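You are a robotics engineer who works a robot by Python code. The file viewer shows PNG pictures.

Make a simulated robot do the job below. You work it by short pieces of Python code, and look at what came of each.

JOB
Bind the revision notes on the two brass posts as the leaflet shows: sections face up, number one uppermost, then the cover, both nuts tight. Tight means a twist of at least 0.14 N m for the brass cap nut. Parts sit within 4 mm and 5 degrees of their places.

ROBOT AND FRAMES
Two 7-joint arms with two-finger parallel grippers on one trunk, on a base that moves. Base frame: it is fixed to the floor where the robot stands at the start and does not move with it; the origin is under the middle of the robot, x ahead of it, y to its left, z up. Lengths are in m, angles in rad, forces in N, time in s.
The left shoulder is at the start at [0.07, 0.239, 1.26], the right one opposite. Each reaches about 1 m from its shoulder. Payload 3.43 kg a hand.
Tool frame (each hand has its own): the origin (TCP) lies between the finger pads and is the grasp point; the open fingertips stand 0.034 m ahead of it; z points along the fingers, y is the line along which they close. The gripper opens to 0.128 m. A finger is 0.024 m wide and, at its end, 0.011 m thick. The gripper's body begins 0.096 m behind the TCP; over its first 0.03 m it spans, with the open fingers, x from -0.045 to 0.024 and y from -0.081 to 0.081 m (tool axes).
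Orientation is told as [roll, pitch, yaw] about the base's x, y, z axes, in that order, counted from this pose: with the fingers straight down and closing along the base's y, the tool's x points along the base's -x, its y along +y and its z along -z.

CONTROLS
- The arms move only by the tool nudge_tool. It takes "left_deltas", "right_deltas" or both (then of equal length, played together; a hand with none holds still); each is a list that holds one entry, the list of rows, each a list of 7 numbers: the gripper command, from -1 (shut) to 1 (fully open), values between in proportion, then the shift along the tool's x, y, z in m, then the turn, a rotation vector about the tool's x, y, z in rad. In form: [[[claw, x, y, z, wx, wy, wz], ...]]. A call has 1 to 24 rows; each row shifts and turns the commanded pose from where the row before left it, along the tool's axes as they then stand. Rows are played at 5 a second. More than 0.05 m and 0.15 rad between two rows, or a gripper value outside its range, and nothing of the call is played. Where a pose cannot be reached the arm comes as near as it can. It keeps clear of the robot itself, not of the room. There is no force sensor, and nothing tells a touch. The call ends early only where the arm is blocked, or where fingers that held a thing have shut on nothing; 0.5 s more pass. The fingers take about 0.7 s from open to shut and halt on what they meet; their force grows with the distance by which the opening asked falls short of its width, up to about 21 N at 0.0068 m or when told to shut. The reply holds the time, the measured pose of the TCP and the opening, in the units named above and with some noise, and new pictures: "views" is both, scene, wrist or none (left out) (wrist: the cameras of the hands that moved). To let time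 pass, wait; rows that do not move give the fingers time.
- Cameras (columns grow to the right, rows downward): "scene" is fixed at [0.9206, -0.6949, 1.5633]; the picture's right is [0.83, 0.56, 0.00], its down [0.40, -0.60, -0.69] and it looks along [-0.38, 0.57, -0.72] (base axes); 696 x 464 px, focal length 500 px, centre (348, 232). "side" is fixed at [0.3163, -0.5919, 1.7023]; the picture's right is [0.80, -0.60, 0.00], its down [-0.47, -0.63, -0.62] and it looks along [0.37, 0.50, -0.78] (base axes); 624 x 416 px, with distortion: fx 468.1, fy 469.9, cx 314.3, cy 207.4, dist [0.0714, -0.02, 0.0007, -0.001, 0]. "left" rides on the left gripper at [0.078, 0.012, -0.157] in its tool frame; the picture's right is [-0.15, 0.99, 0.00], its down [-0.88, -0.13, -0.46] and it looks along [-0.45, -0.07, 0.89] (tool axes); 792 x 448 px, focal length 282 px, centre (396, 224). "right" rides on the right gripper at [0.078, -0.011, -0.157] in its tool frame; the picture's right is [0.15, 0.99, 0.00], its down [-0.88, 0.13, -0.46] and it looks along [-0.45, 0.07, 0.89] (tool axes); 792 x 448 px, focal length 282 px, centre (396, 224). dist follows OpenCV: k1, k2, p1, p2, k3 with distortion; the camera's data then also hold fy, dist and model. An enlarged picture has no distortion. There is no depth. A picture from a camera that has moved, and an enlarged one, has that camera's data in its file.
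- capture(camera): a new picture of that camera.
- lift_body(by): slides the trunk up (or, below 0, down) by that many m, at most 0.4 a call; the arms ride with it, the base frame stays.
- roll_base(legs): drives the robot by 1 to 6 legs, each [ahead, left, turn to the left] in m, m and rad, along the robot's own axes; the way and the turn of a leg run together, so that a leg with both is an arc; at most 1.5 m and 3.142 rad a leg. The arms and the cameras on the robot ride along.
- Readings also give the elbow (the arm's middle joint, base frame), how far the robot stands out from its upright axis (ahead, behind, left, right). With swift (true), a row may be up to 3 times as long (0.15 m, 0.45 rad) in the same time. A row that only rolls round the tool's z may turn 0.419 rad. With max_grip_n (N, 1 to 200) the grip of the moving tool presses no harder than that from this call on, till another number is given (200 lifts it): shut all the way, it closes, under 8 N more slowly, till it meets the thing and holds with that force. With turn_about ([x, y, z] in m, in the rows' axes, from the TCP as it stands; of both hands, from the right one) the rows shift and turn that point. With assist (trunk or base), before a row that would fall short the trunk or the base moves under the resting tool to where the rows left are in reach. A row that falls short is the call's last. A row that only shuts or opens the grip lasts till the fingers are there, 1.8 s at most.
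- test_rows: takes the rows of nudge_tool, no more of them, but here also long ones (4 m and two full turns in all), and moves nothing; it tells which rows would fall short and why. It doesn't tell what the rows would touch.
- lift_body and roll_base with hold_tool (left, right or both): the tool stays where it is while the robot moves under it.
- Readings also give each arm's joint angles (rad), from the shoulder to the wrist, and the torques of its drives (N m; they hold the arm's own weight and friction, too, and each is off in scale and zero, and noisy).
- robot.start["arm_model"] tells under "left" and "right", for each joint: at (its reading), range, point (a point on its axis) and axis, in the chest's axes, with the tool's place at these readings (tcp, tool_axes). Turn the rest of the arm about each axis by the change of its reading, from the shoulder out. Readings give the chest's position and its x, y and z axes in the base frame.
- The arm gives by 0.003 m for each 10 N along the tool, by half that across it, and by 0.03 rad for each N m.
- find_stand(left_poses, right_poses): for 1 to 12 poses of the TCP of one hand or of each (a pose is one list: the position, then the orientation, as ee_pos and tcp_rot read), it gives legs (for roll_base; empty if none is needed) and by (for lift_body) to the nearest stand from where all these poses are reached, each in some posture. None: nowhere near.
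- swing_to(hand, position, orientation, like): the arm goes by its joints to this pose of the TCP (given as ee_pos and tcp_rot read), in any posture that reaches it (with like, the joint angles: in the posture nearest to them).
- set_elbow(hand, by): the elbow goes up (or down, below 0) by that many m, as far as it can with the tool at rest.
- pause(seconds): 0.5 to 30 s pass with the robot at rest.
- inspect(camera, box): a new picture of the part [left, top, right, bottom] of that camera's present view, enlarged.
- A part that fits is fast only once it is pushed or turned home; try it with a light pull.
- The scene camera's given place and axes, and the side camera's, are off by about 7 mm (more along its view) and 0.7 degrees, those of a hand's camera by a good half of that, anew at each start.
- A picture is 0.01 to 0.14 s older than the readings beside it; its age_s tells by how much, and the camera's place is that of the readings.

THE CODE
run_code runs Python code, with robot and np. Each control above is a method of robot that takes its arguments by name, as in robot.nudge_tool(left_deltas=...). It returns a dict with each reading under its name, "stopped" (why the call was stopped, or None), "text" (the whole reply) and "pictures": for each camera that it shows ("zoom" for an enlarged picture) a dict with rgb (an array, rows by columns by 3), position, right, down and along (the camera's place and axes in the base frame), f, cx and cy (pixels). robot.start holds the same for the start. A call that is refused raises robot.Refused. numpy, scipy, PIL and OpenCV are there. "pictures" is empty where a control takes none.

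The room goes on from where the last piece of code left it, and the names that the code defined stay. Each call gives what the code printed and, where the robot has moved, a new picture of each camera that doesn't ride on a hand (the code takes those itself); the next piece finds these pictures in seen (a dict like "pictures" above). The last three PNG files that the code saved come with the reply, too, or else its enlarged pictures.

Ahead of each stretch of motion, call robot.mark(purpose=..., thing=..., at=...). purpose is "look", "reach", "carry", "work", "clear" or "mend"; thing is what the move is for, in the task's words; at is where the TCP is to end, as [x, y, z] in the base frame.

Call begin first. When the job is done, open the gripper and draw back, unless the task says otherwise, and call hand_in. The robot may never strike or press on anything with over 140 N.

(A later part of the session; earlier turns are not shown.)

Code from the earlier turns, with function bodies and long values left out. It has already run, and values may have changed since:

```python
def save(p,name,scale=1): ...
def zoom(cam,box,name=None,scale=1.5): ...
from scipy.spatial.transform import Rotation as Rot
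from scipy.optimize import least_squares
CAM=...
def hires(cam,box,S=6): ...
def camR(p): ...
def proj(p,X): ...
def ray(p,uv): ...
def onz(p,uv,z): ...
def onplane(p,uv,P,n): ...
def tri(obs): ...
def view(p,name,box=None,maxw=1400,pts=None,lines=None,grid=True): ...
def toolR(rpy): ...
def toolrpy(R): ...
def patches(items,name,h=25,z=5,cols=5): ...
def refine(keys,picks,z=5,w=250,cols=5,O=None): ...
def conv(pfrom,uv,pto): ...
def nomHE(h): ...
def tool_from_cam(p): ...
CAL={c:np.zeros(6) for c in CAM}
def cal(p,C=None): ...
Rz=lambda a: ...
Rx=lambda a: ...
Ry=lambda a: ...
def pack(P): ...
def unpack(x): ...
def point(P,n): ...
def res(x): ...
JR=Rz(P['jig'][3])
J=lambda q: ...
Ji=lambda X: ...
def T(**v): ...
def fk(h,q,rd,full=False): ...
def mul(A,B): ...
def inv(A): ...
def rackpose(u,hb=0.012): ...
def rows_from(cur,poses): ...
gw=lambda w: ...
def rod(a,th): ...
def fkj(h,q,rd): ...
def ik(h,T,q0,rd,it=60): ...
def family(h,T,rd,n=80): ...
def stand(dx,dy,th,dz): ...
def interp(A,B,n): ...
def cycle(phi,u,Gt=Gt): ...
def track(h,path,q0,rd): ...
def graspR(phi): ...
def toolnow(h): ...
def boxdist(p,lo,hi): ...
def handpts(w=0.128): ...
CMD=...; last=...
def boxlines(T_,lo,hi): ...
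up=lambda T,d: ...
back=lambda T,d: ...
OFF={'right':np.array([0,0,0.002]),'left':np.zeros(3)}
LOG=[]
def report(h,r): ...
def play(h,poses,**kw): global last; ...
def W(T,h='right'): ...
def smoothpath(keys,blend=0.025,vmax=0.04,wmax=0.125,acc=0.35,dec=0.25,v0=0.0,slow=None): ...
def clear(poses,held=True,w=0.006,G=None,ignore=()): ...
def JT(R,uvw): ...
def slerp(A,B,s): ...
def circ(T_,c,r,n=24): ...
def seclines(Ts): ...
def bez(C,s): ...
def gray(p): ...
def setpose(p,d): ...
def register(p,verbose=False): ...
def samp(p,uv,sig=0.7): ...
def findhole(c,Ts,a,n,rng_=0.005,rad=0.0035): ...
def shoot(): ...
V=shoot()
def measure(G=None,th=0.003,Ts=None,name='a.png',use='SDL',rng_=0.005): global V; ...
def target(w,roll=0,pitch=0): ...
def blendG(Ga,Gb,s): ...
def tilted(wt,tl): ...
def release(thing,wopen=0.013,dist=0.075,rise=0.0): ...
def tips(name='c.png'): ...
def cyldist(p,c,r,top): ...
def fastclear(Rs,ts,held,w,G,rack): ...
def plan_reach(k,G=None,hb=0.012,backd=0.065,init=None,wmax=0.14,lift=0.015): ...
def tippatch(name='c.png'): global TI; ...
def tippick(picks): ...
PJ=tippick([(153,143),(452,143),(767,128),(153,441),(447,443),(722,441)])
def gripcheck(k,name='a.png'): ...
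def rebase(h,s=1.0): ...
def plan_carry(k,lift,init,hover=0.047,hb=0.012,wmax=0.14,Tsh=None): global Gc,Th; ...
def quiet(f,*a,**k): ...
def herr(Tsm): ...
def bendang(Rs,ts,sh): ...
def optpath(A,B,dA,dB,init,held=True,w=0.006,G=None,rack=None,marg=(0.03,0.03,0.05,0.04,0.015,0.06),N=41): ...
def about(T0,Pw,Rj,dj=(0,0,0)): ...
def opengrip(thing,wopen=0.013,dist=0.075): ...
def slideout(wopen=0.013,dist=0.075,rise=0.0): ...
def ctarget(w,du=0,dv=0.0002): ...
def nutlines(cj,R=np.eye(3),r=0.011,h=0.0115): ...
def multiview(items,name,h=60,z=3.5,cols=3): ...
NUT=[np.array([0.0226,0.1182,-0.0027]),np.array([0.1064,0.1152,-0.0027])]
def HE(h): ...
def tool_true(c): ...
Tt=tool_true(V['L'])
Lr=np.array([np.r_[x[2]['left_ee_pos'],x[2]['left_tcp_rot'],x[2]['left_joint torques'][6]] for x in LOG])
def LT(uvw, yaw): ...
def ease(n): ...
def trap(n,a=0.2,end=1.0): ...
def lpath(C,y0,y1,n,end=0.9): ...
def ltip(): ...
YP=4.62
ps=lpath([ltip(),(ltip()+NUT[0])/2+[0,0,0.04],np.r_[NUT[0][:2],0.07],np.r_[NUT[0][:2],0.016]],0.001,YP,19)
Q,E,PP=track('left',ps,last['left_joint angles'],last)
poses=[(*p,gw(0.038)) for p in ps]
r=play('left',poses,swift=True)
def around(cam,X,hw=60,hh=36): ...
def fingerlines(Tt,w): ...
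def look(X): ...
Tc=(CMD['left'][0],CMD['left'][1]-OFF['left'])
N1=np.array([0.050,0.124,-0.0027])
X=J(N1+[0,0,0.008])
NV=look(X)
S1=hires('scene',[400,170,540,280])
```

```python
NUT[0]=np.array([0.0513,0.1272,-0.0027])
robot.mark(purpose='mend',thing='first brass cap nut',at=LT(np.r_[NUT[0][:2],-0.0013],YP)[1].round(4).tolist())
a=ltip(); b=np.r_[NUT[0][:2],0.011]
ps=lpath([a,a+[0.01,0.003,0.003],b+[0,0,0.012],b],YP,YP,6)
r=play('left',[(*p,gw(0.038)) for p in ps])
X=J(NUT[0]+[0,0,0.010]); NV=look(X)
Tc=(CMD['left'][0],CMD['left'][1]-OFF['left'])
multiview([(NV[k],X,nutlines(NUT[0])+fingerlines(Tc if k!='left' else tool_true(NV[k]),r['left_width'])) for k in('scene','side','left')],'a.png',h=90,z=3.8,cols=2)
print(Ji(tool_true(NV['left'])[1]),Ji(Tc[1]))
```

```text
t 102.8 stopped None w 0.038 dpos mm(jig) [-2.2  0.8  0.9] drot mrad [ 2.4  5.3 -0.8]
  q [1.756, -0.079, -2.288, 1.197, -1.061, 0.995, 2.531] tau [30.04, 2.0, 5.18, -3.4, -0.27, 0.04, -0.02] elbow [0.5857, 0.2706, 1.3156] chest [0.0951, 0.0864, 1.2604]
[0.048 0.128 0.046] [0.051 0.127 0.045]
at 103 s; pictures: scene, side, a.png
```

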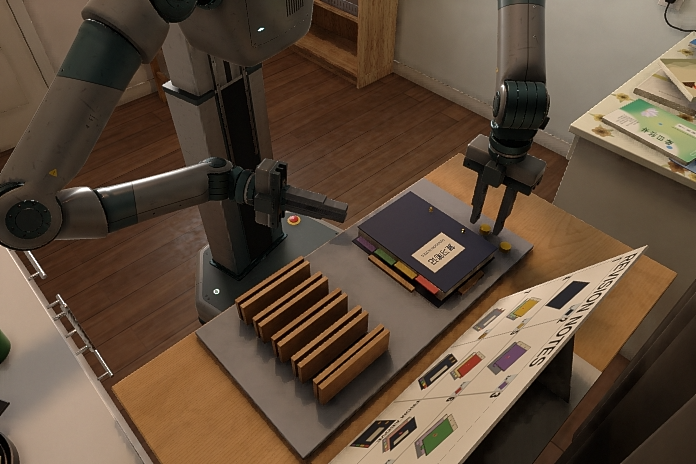

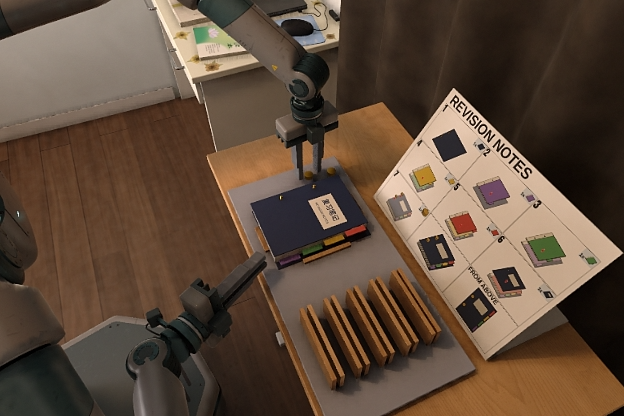

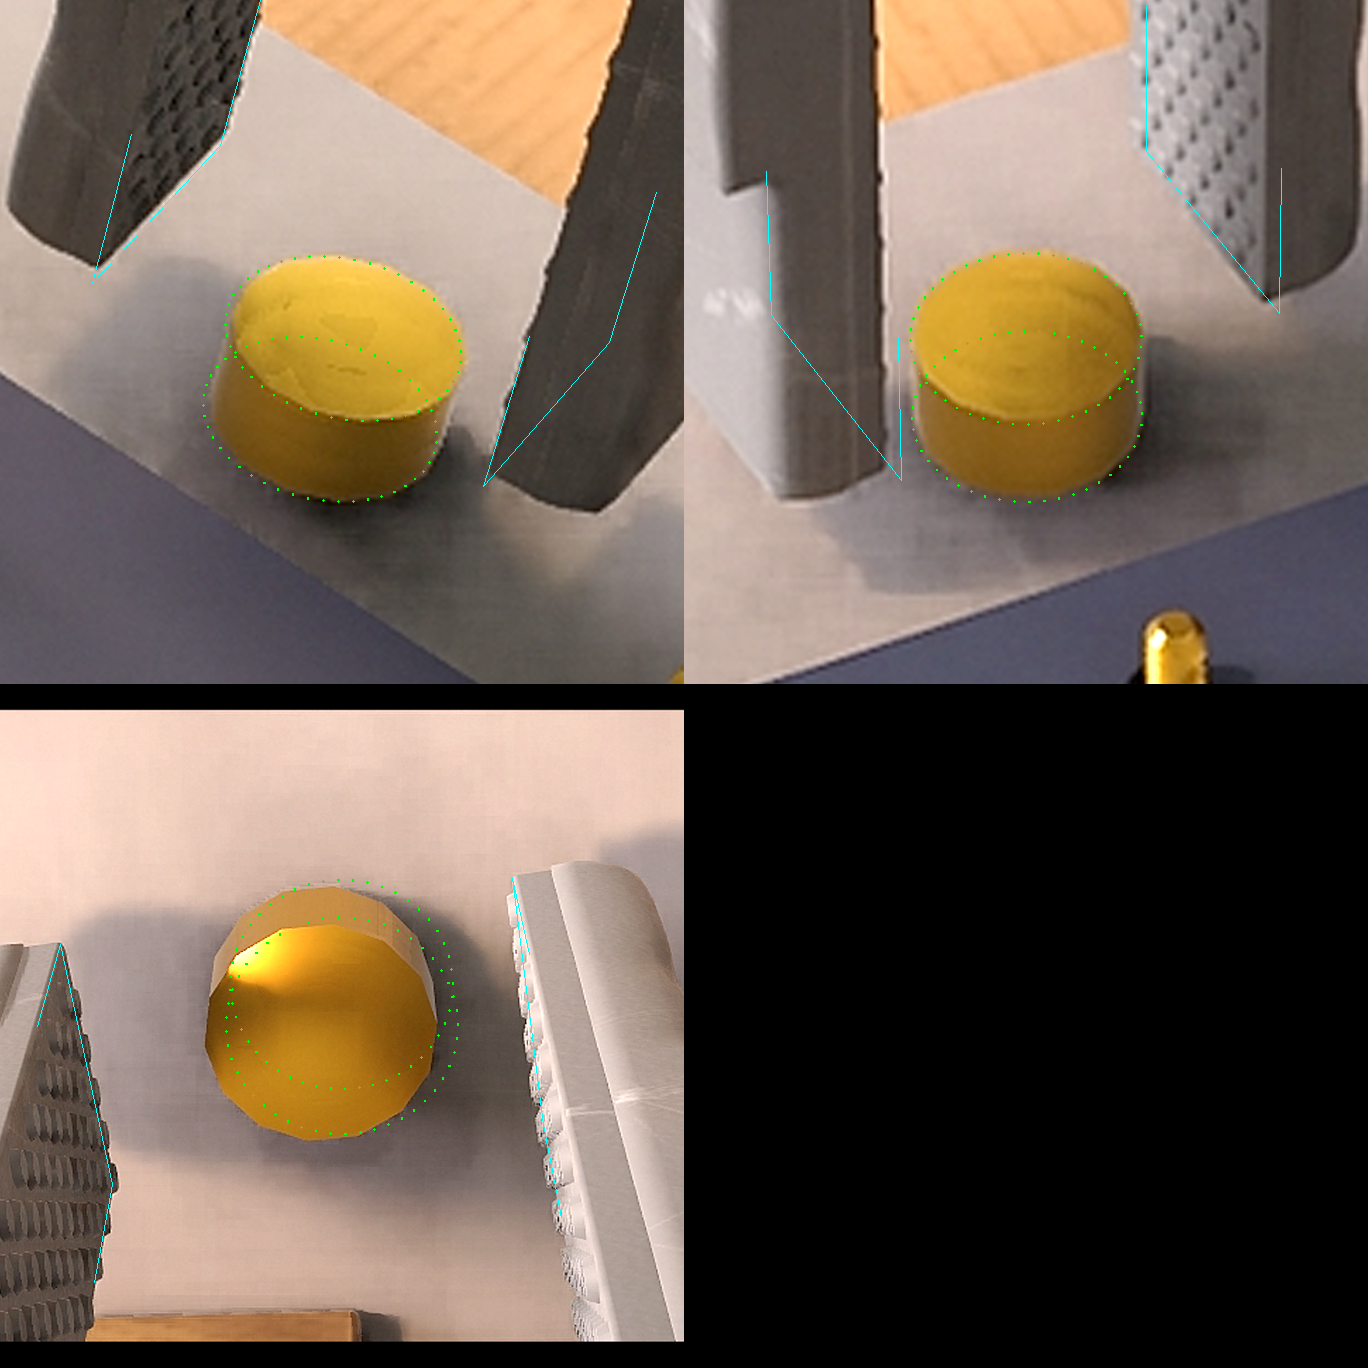

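```python
def shift(X,pxmm,fixw=False,**d):
    """3D shift (jig) of X from pixel shifts seen in multiview patches"""
    def f(x):
        out=[]
        for k,v in d.items():
            p=NV[k]; zz=pxmm*1000/(p['f']/((X-p['position'])@p['along'])); out+=list((proj(p,X+JR@x)-proj(p,X))*zz-np.array(v))
        return out+[x[2]*(1e6 if fixw else 0)]
    s=least_squares(f,np.zeros(3),x_scale=1e-3); print('shift mm',s.x*1000,'res',np.round(s.fun,1)); return s.x
df=shift(X,11.02,scene=(6,-9),side=(-13,-10)); dn=shift(X,11.02,True,scene=(3,1),side=(0,-3))
NUT[0]=NUT[0]+dn
tipw=J(ltip()+df); Rm=Rot.from_rotvec(JR@np.array([0.0025,0.0043,0])).as_matrix()@CMD['left'][0]
CMD['left']=(Rm,tipw-0.034*Rm[:,2]+OFF['left'])
robot.mark(purpose='reach',thing='first brass cap nut',at=LT(np.r_[NUT[0][:2],-0.001],YP)[1].round(4).tolist())
r=play('left',[(*LT(np.r_[NUT[0][:2],w],YP),gw(0.038)) for w in (0.008,0.0035,0.0003,-0.001)])
def nutview(cj,name='a.png',h=90,z=3.8,cams=('scene','side','left','right'),extra=()):
    global X,NV
    X=J(np.array(cj)+[0,0,0.006]); NV=look(X); Tc=(CMD['left'][0],CMD['left'][1]-OFF['left'])
    Tl=tool_true(NV['left']); D=mul(Tl,inv(Tc)); its=[]
    for k in cams:
        Ls=nutlines(np.array(cj))+fingerlines(Tc,last['left_width'])+list(extra)
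        if k=='left': Ls=[L@D[0].T+D[1] for L in Ls]
        its.append((NV[k],X,Ls))
    multiview(its,name,h=h,z=z,cols=2)
nutview(NUT[0],cams=('scene','side','left'))
```

```text
shift mm [-0.486  1.799 -0.353] res [ 0.6 -0.7  0.2  0.9 -0. ]
shift mm [ 0.179  0.239 -0.   ] res [ 0.2 -1.3  0.7  0.6 -0. ]
t 104.0 stopped None w 0.038 dpos mm(jig) [-0.7 -0.5  3.2] drot mrad [-5.7 -2.7  0.2]
  q [1.738, -0.082, -2.293, 1.19, -1.072, 0.976, 2.532] tau [30.13, 2.12, 5.09, -3.3, -0.27, 0.06, -0.01] elbow [0.5843, 0.267, 1.309] chest [0.0951, 0.0864, 1.2604]
at 104 s; pictures: scene, side, a.png
```

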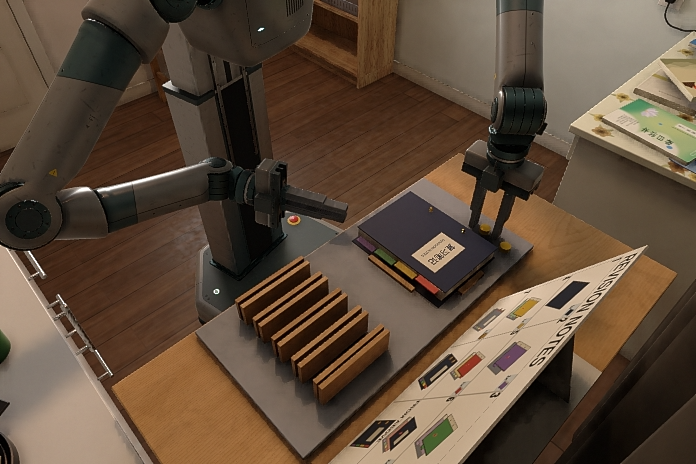

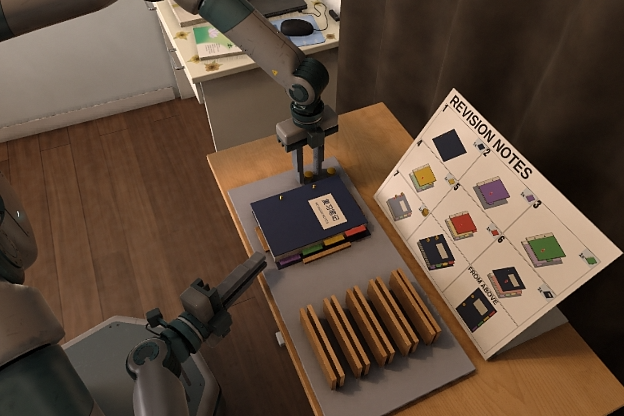

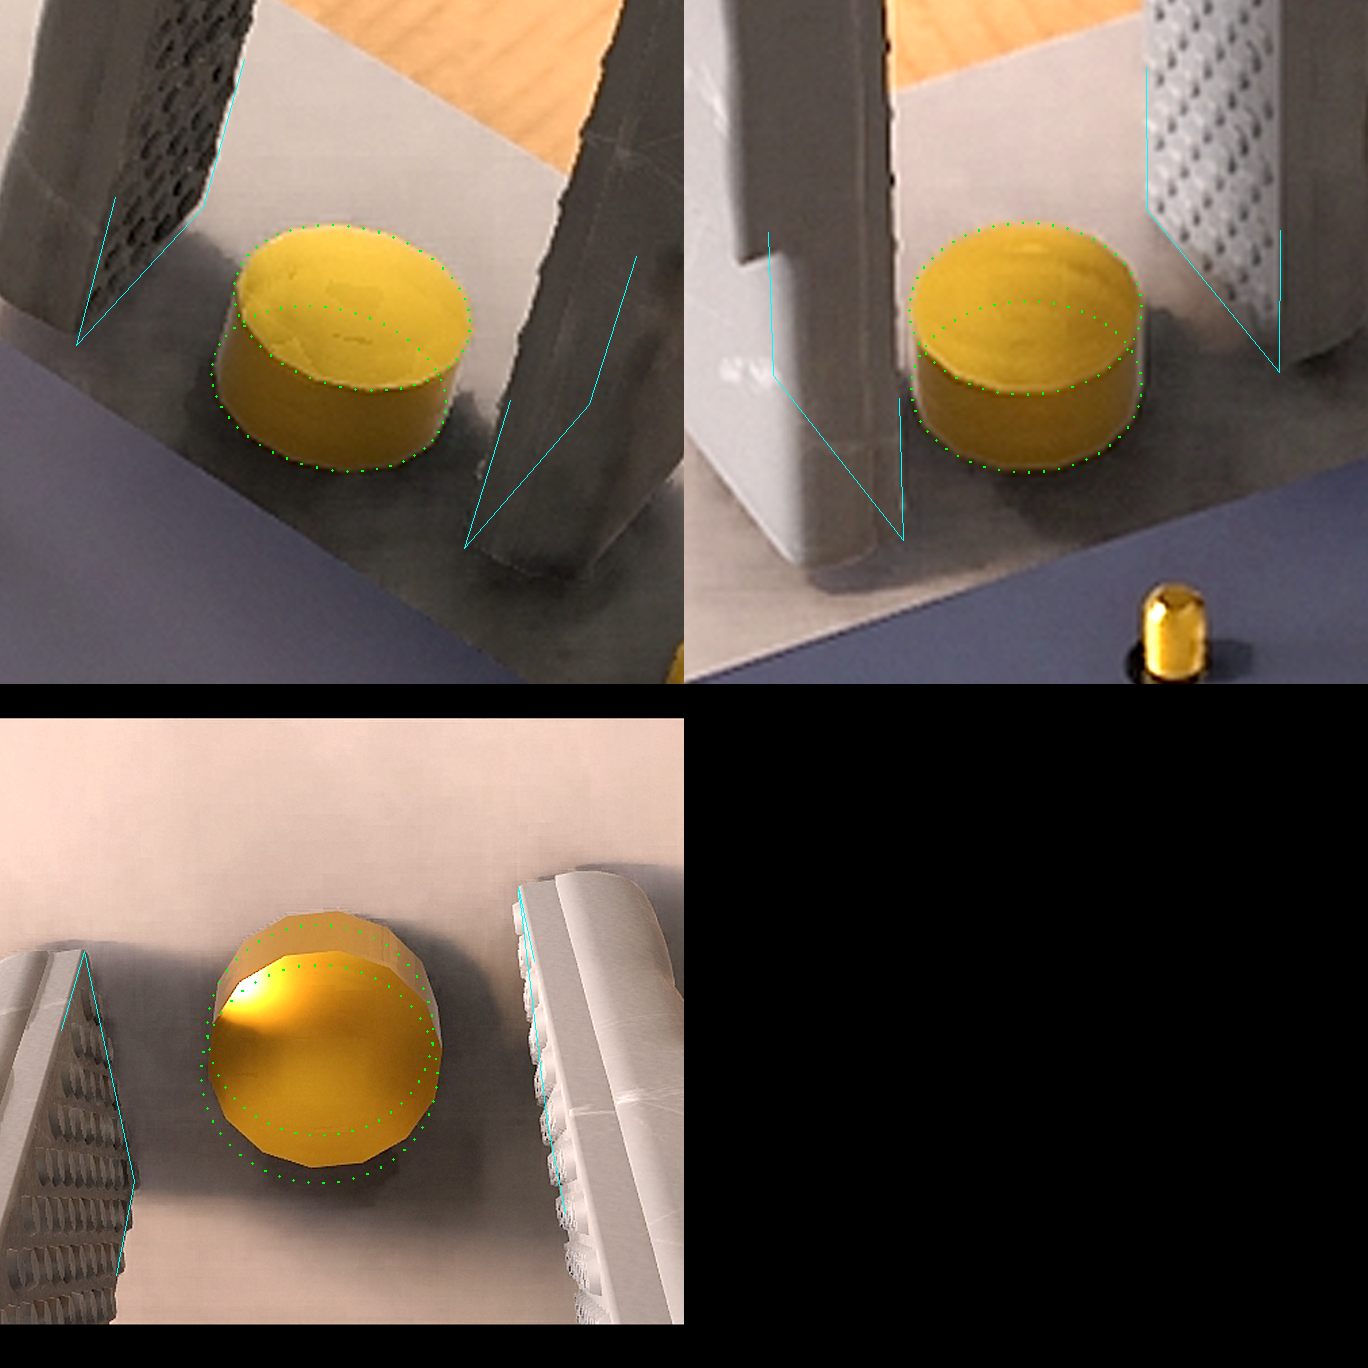

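```python
df=shift(X,11.02,scene=(-6,-10),side=(-1,-8),left=(-4,15))
Rm=Rot.from_rotvec(JR@np.array([-0.003,-0.0015,0])).as_matrix()@CMD['left'][0]
CMD['left']=(Rm,J(ltip()+df)-0.034*Rm[:,2]+OFF['left'])
Tn=LT(np.r_[NUT[0][:2],-0.0007],YP)
r=play('left',[(*Tn,gw(0.028)),(*Tn,-1)])
nutview(NUT[0],cams=('scene','side','left'))
```

```text
shift mm [-0.39  -0.75   1.725] res [ 1.4 -1.5  0.2  2.   0.1  0.1  0. ]
t 104.6 stopped None w 0.0202 dpos mm(jig) [-1.1 -0.1  1. ] drot mrad [-0.6 -3.1 -0.8]
  q [1.73, -0.077, -2.278, 1.189, -1.089, 0.988, 2.538] tau [28.89, 3.2, 5.16, -3.25, -0.33, 0.33, -0.02] elbow [0.5844, 0.2739, 1.305] chest [0.0948, 0.0864, 1.2604]
at 105 s; pictures: scene, side, a.png
```

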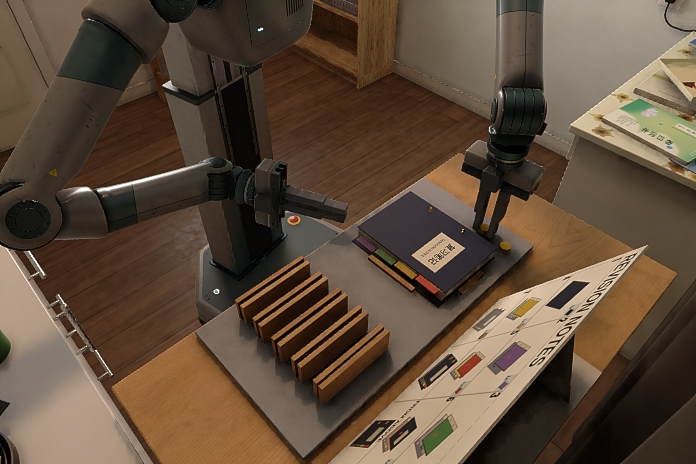

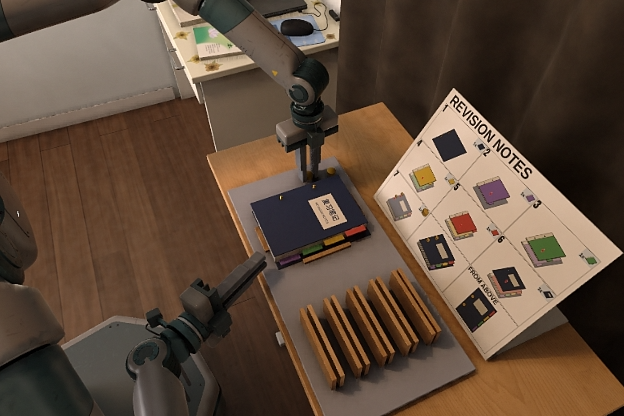

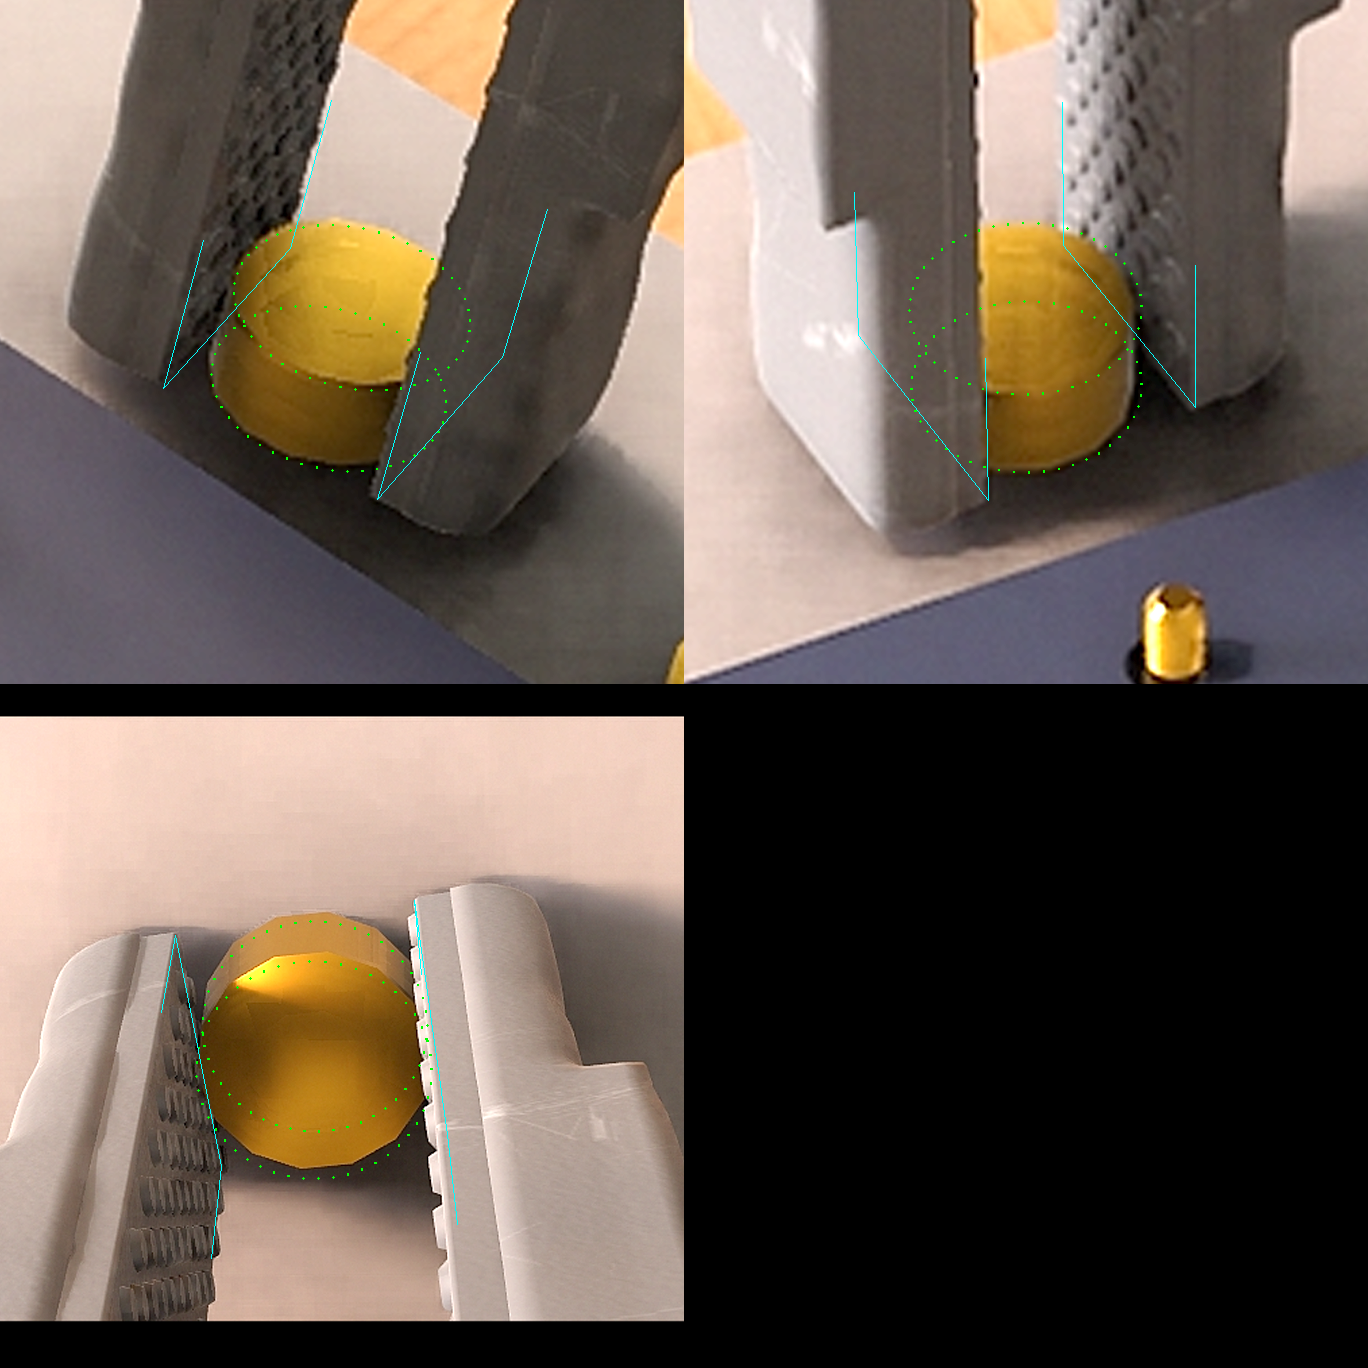

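```python
NT=np.array([0.0007,0,0.0365])
def NP(uvw,yaw):
    R=toolR([0,0,yaw]); return (R,J(uvw)-R@NT+OFF['left'])
def nutpos(): return Ji(CMD['left'][1]+CMD['left'][0]@NT-OFF['left'])
def carrynut(i,yaw):
    a=nutpos(); b=np.r_[PJ[i][:2],0.0405]
    K=[CMD['left'],NP(a+[0,0,0.063],yaw),NP(b+[0,0,0.022],yaw),NP(b,yaw)]
    ps,U=smoothpath(K,blend=0.011,vmax=0.024,acc=0.3,dec=0.2)
    poses=[(*p,-1) for p in ps]; print(np.array([Ji(p[1])-[0,0,0.0365] for p in ps]))
    tx=robot.test_rows(left_deltas=[rows_from(CMD['left'],poses)])['text']; print(tx); assert tx.startswith('every')
    robot.mark(purpose='carry',thing=('first','second')[i]+' brass cap nut',at=NP(np.r_[PJ[i][:2],0.030],yaw)[1].round(4).tolist())
    return play('left',poses)
r=carrynut(0,YP)
def postlines(i): return [J(np.array([np.r_[PJ[i][:2],0.0275],PJ[i]]))]
nutview(nutpos(),extra=postlines(0))
```

```text
[[ 0.05   0.126  0.001]
 [ 0.05   0.126  0.011]
 [ 0.05   0.126  0.028]
 [ 0.049  0.126  0.051]
 [ 0.033  0.115  0.06 ]
 [ 0.014  0.102  0.061]
 [-0.006  0.089  0.062]
 [-0.023  0.078  0.062]
 [-0.036  0.069  0.06 ]
 [-0.041  0.066  0.05 ]
 [-0.041  0.066  0.043]
 [-0.041  0.066  0.041]]
every row is in reach
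t 107.4 stopped None w 0.0202 dpos mm(jig) [-1.2  0.7 -0.2] drot mrad [-2.7 -2.3 -0.8]
  q [1.902, -0.119, -2.271, 1.541, -1.121, 0.885, 2.855] tau [27.12, 3.98, 5.84, -2.59, -0.26, 0.06, 0.02] elbow [0.5674, 0.2517, 1.3752] chest [0.096, 0.0866, 1.2601]
at 107 s; pictures: scene, side, a.png
```

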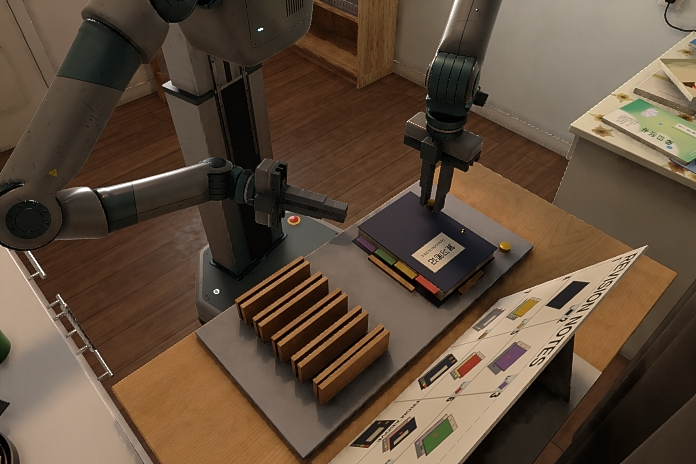

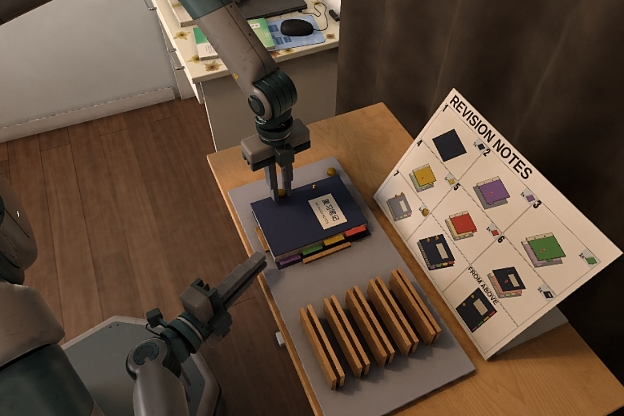

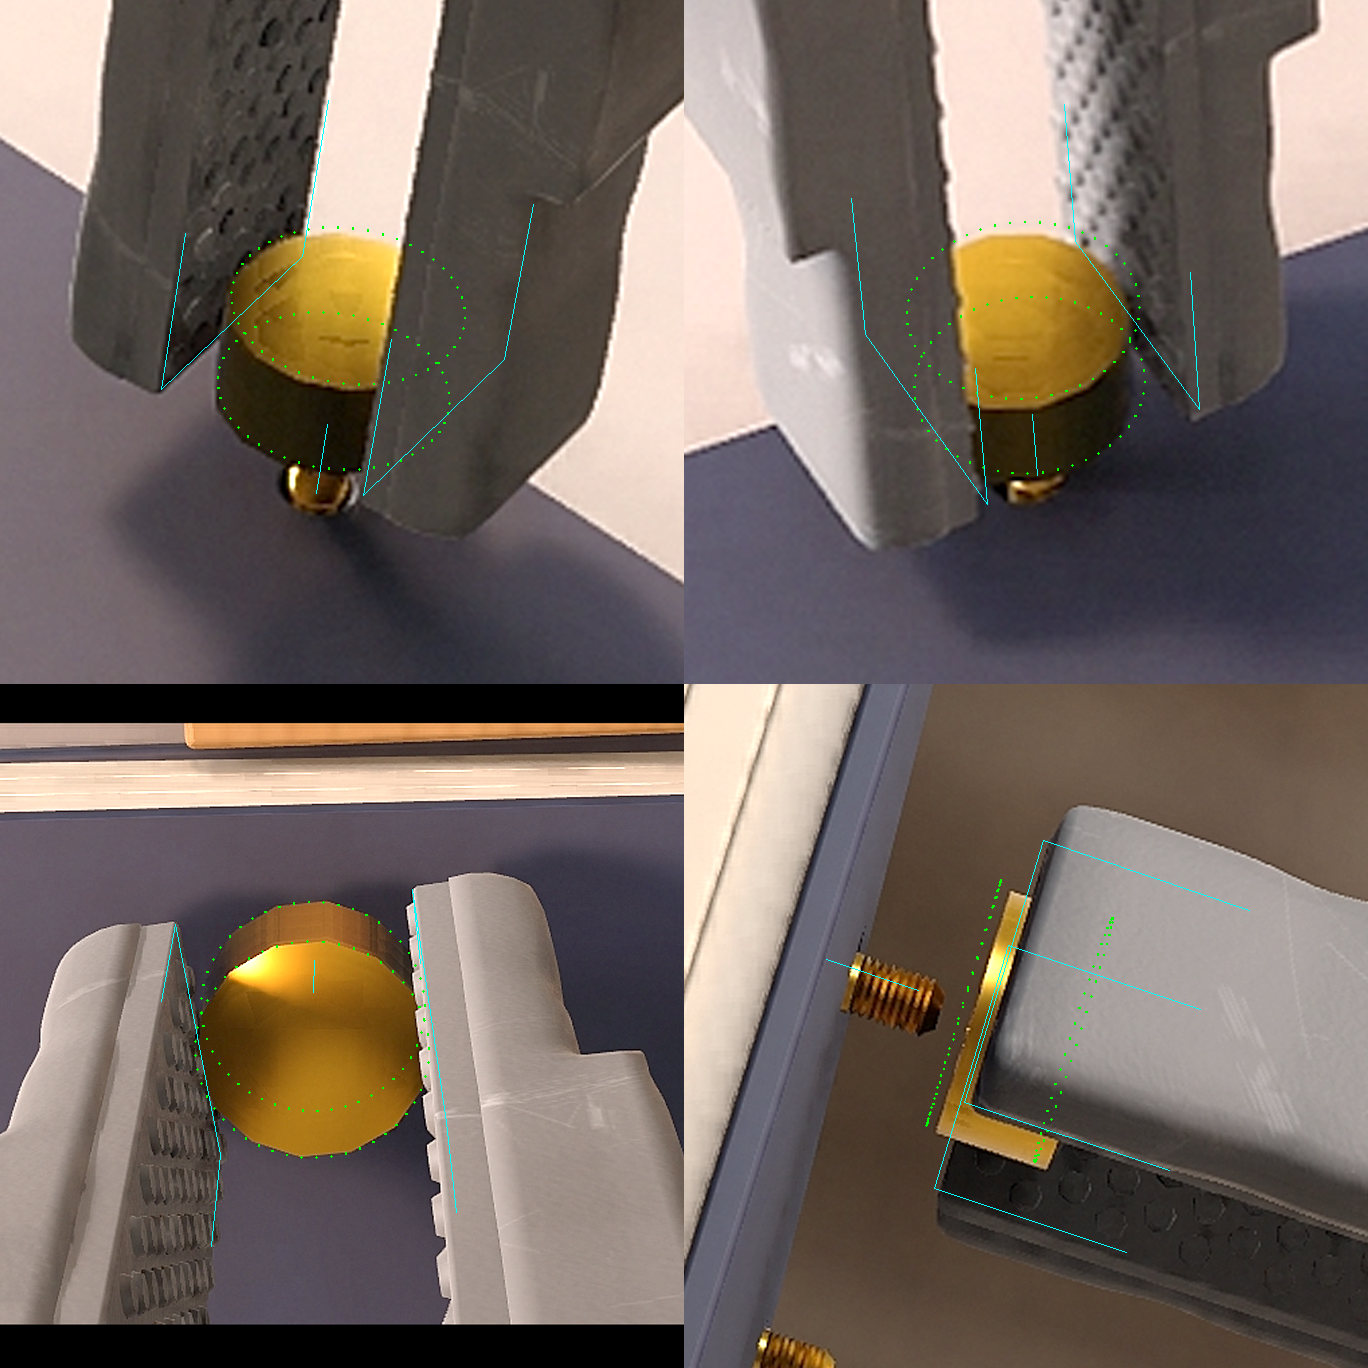

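```python
dn=shift(X,11.02,scene=(-3,5),side=(-12,13),right=(-9,-16))
def fixpos(d): CMD['left']=(CMD['left'][0],CMD['left'][1]+JR@np.array(d,float))
fixpos(dn)
# hold the right camera's pose, turned so that the near post tip matches
p=NV['right']; zz=11020/(p['f']/((X-p['position'])@p['along'])); uv=proj(p,J(PJ[0]))+np.array([20,27])/zz
s=least_squares(lambda d:proj(setpose(p,np.r_[0,0,0,d,0]),J(PJ[0]))-uv,np.zeros(2),x_scale=1e-3); RC={k:v for k,v in setpose(p,np.r_[0,0,0,s.x,0]).items() if k in('position','right','down','along')}
def look(X):
    o={k:around(k,X) for k in('scene','side','left','right')}; o['right'].update(RC); return o
print(nutpos())
r=play('left',[(*NP(np.r_[PJ[0][:2],w],YP),-1) for w in (0.0385,0.037,0.0355,0.0345)])
nutview(nutpos(),extra=postlines(0))
```

```text
shift mm [-0.922  0.559 -1.465] res [-2.9 -1.   1.2 -3.7 -2.8 -0.  -0. ]
[-0.041  0.068  0.039]
t 108.5 stopped None w 0.0202 dpos mm(jig) [-0.7 -0.1  1.2] drot mrad [-2.7 -2.3 -0.8]
  q [1.897, -0.122, -2.274, 1.538, -1.124, 0.881, 2.857] tau [26.66, 3.91, 5.83, -2.59, -0.2, 0.02, 0.0] elbow [0.5681, 0.2517, 1.3748] chest [0.096, 0.0866, 1.2601]
at 109 s; pictures: scene, side, a.png
```

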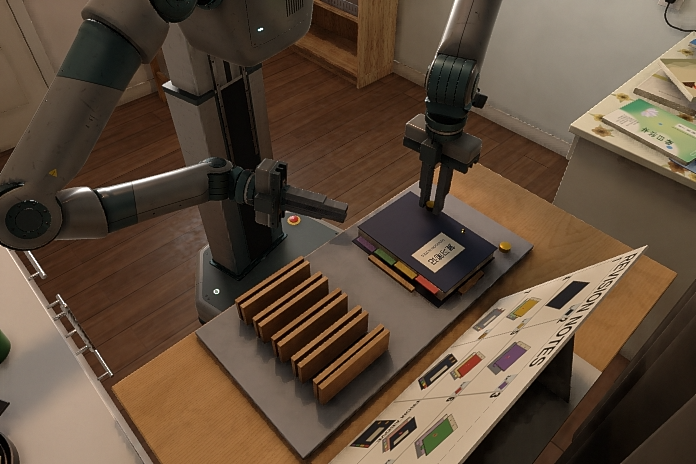

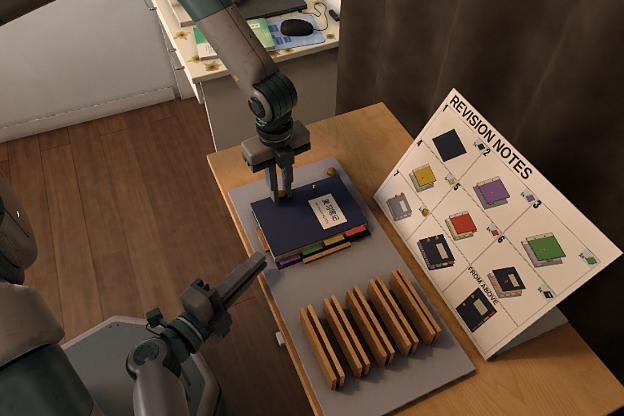

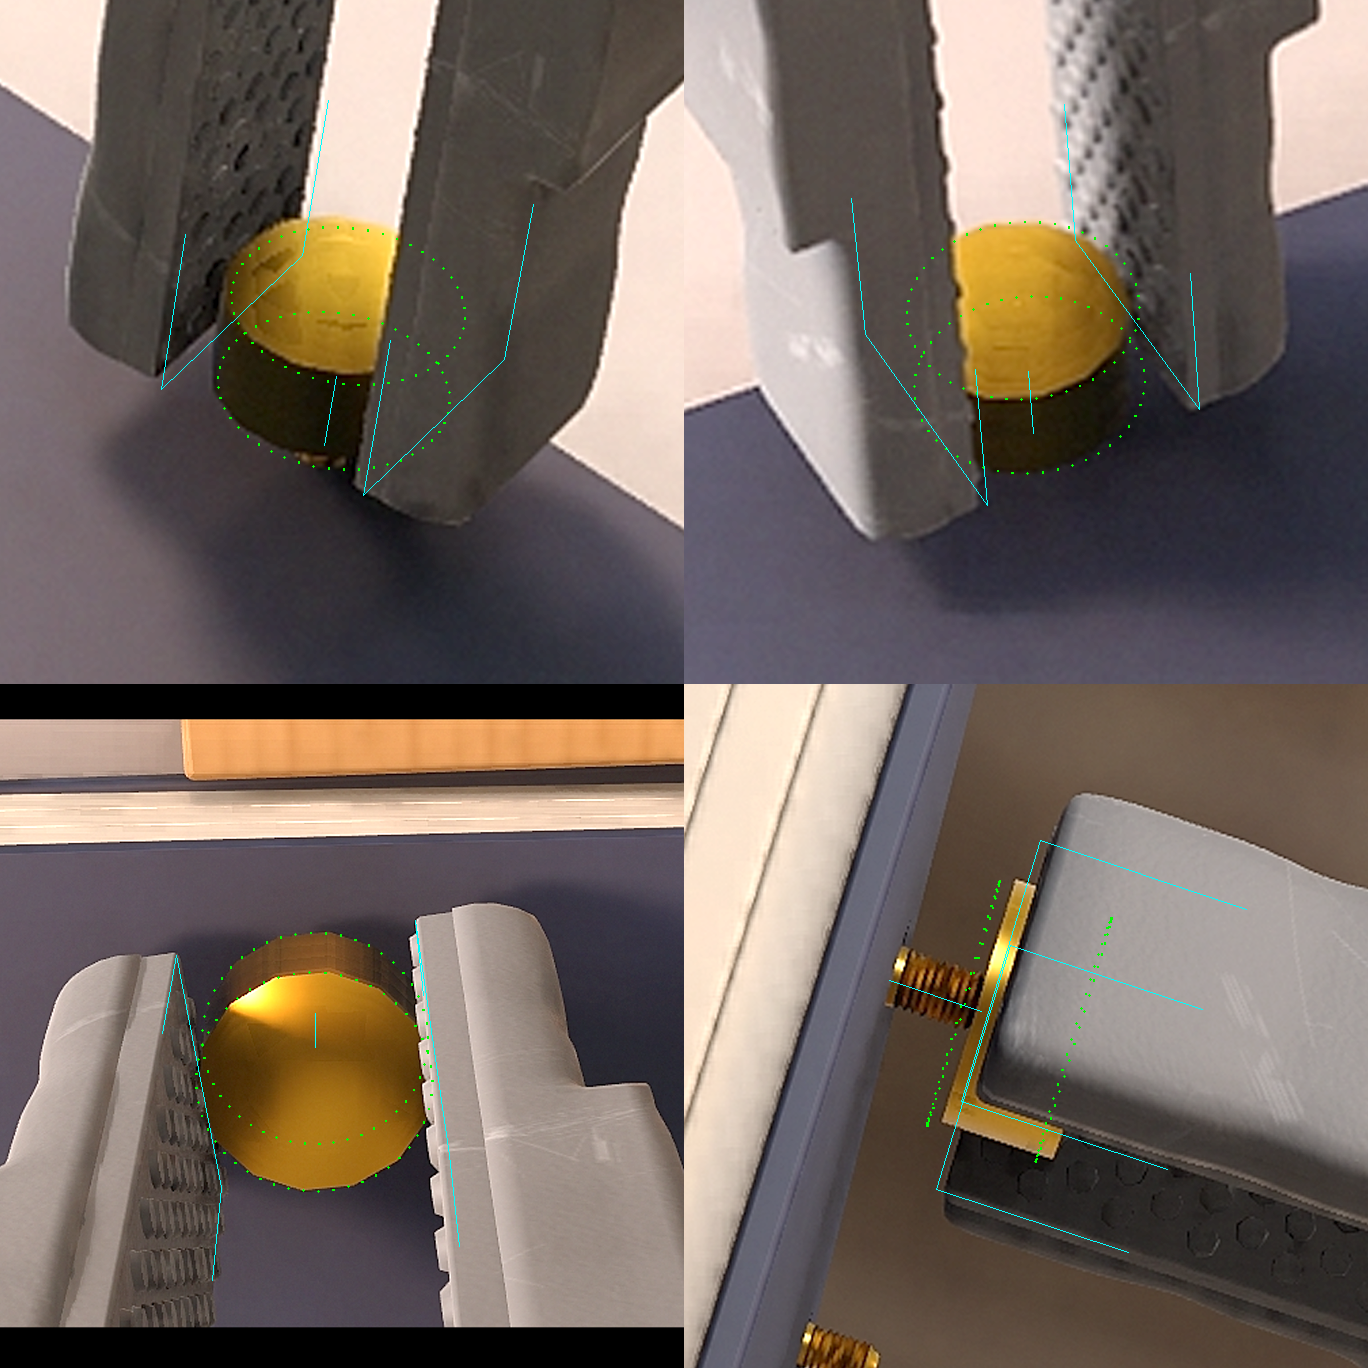

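```python
dn=shift(X,11.02,scene=(-6,-12),side=(-12,1),right=(15,3)); fixpos(dn); print(nutpos())
r=play('left',[(*NP(np.r_[PJ[0][:2],w],YP),-1) for w in (0.0355,0.0345,0.033,0.032)])
nutview(nutpos(),extra=postlines(0))
```

```text
shift mm [-0.995 -0.35   1.167] res [-3.4 -1.1  2.5 -3.1 -2.  -1.   0. ]
[-0.042  0.067  0.036]
t 110.1 stopped None w 0.0202 dpos mm(jig) [ 0.5 -1.1  2.2] drot mrad [-1.  -0.1 -0.8]
  q [1.888, -0.124, -2.276, 1.529, -1.124, 0.883, 2.852] tau [28.53, 3.84, 6.69, -3.55, -0.37, -0.22, -0.01] elbow [0.5716, 0.2489, 1.3722] chest [0.0958, 0.0867, 1.2601]
at 110 s; pictures: scene, side, a.png
```

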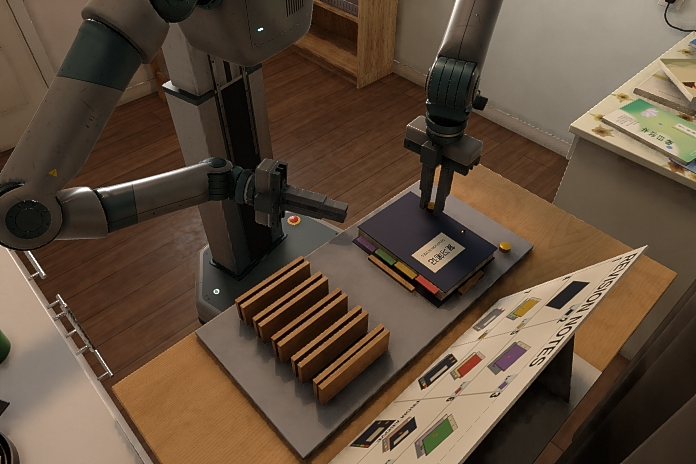

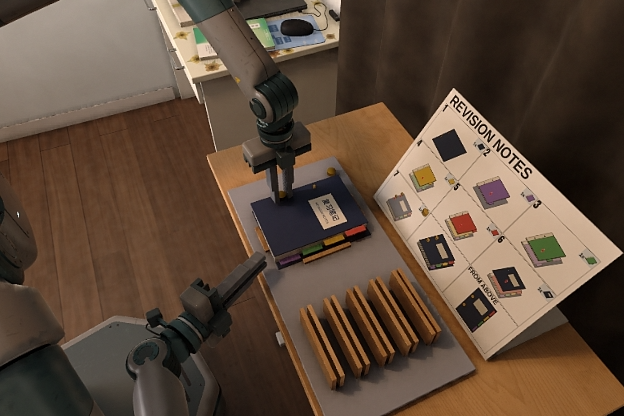

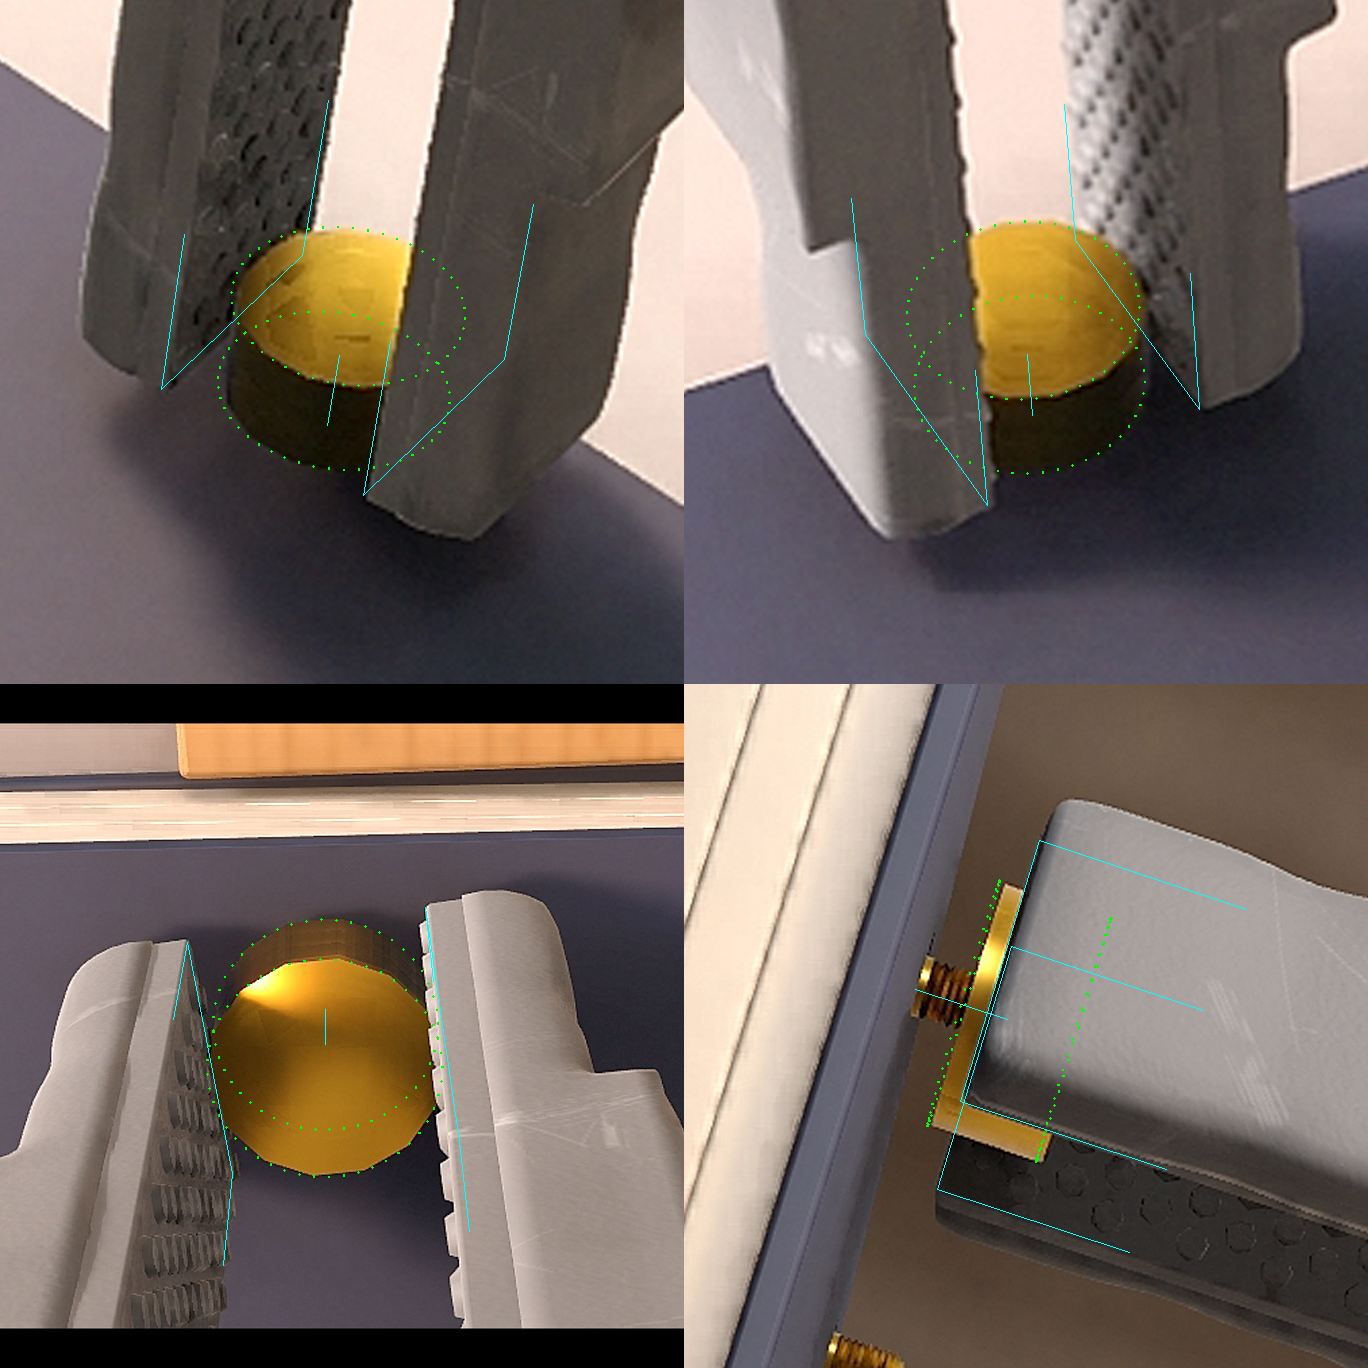

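```python
dn=shift(X,11.02,scene=(8,0),side=(6,0),right=(4,3)); fixpos(dn*0.7); print(nutpos())
r=play('left',[(*NP(np.r_[PJ[0][:2],w],YP),-1) for w in (0.031,0.0295,0.0283)])
nutview(nutpos(),extra=postlines(0))
```

```text
shift mm [0.571 0.05  0.257] res [-2.4  0.8 -0.5 -4.2 -2.1  0.6  0. ]
[-0.04   0.068  0.032]
t 111.0 stopped None w 0.0202 dpos mm(jig) [1.  0.9 1.9] drot mrad [-1.  -0.1 -0.8]
  q [1.885, -0.126, -2.278, 1.525, -1.126, 0.881, 2.852] tau [26.17, 2.81, 6.98, -3.66, -0.33, -0.75, -0.05] elbow [0.5717, 0.2484, 1.3688] chest [0.0956, 0.0871, 1.2602]
at 111 s; pictures: scene, side, a.png
```

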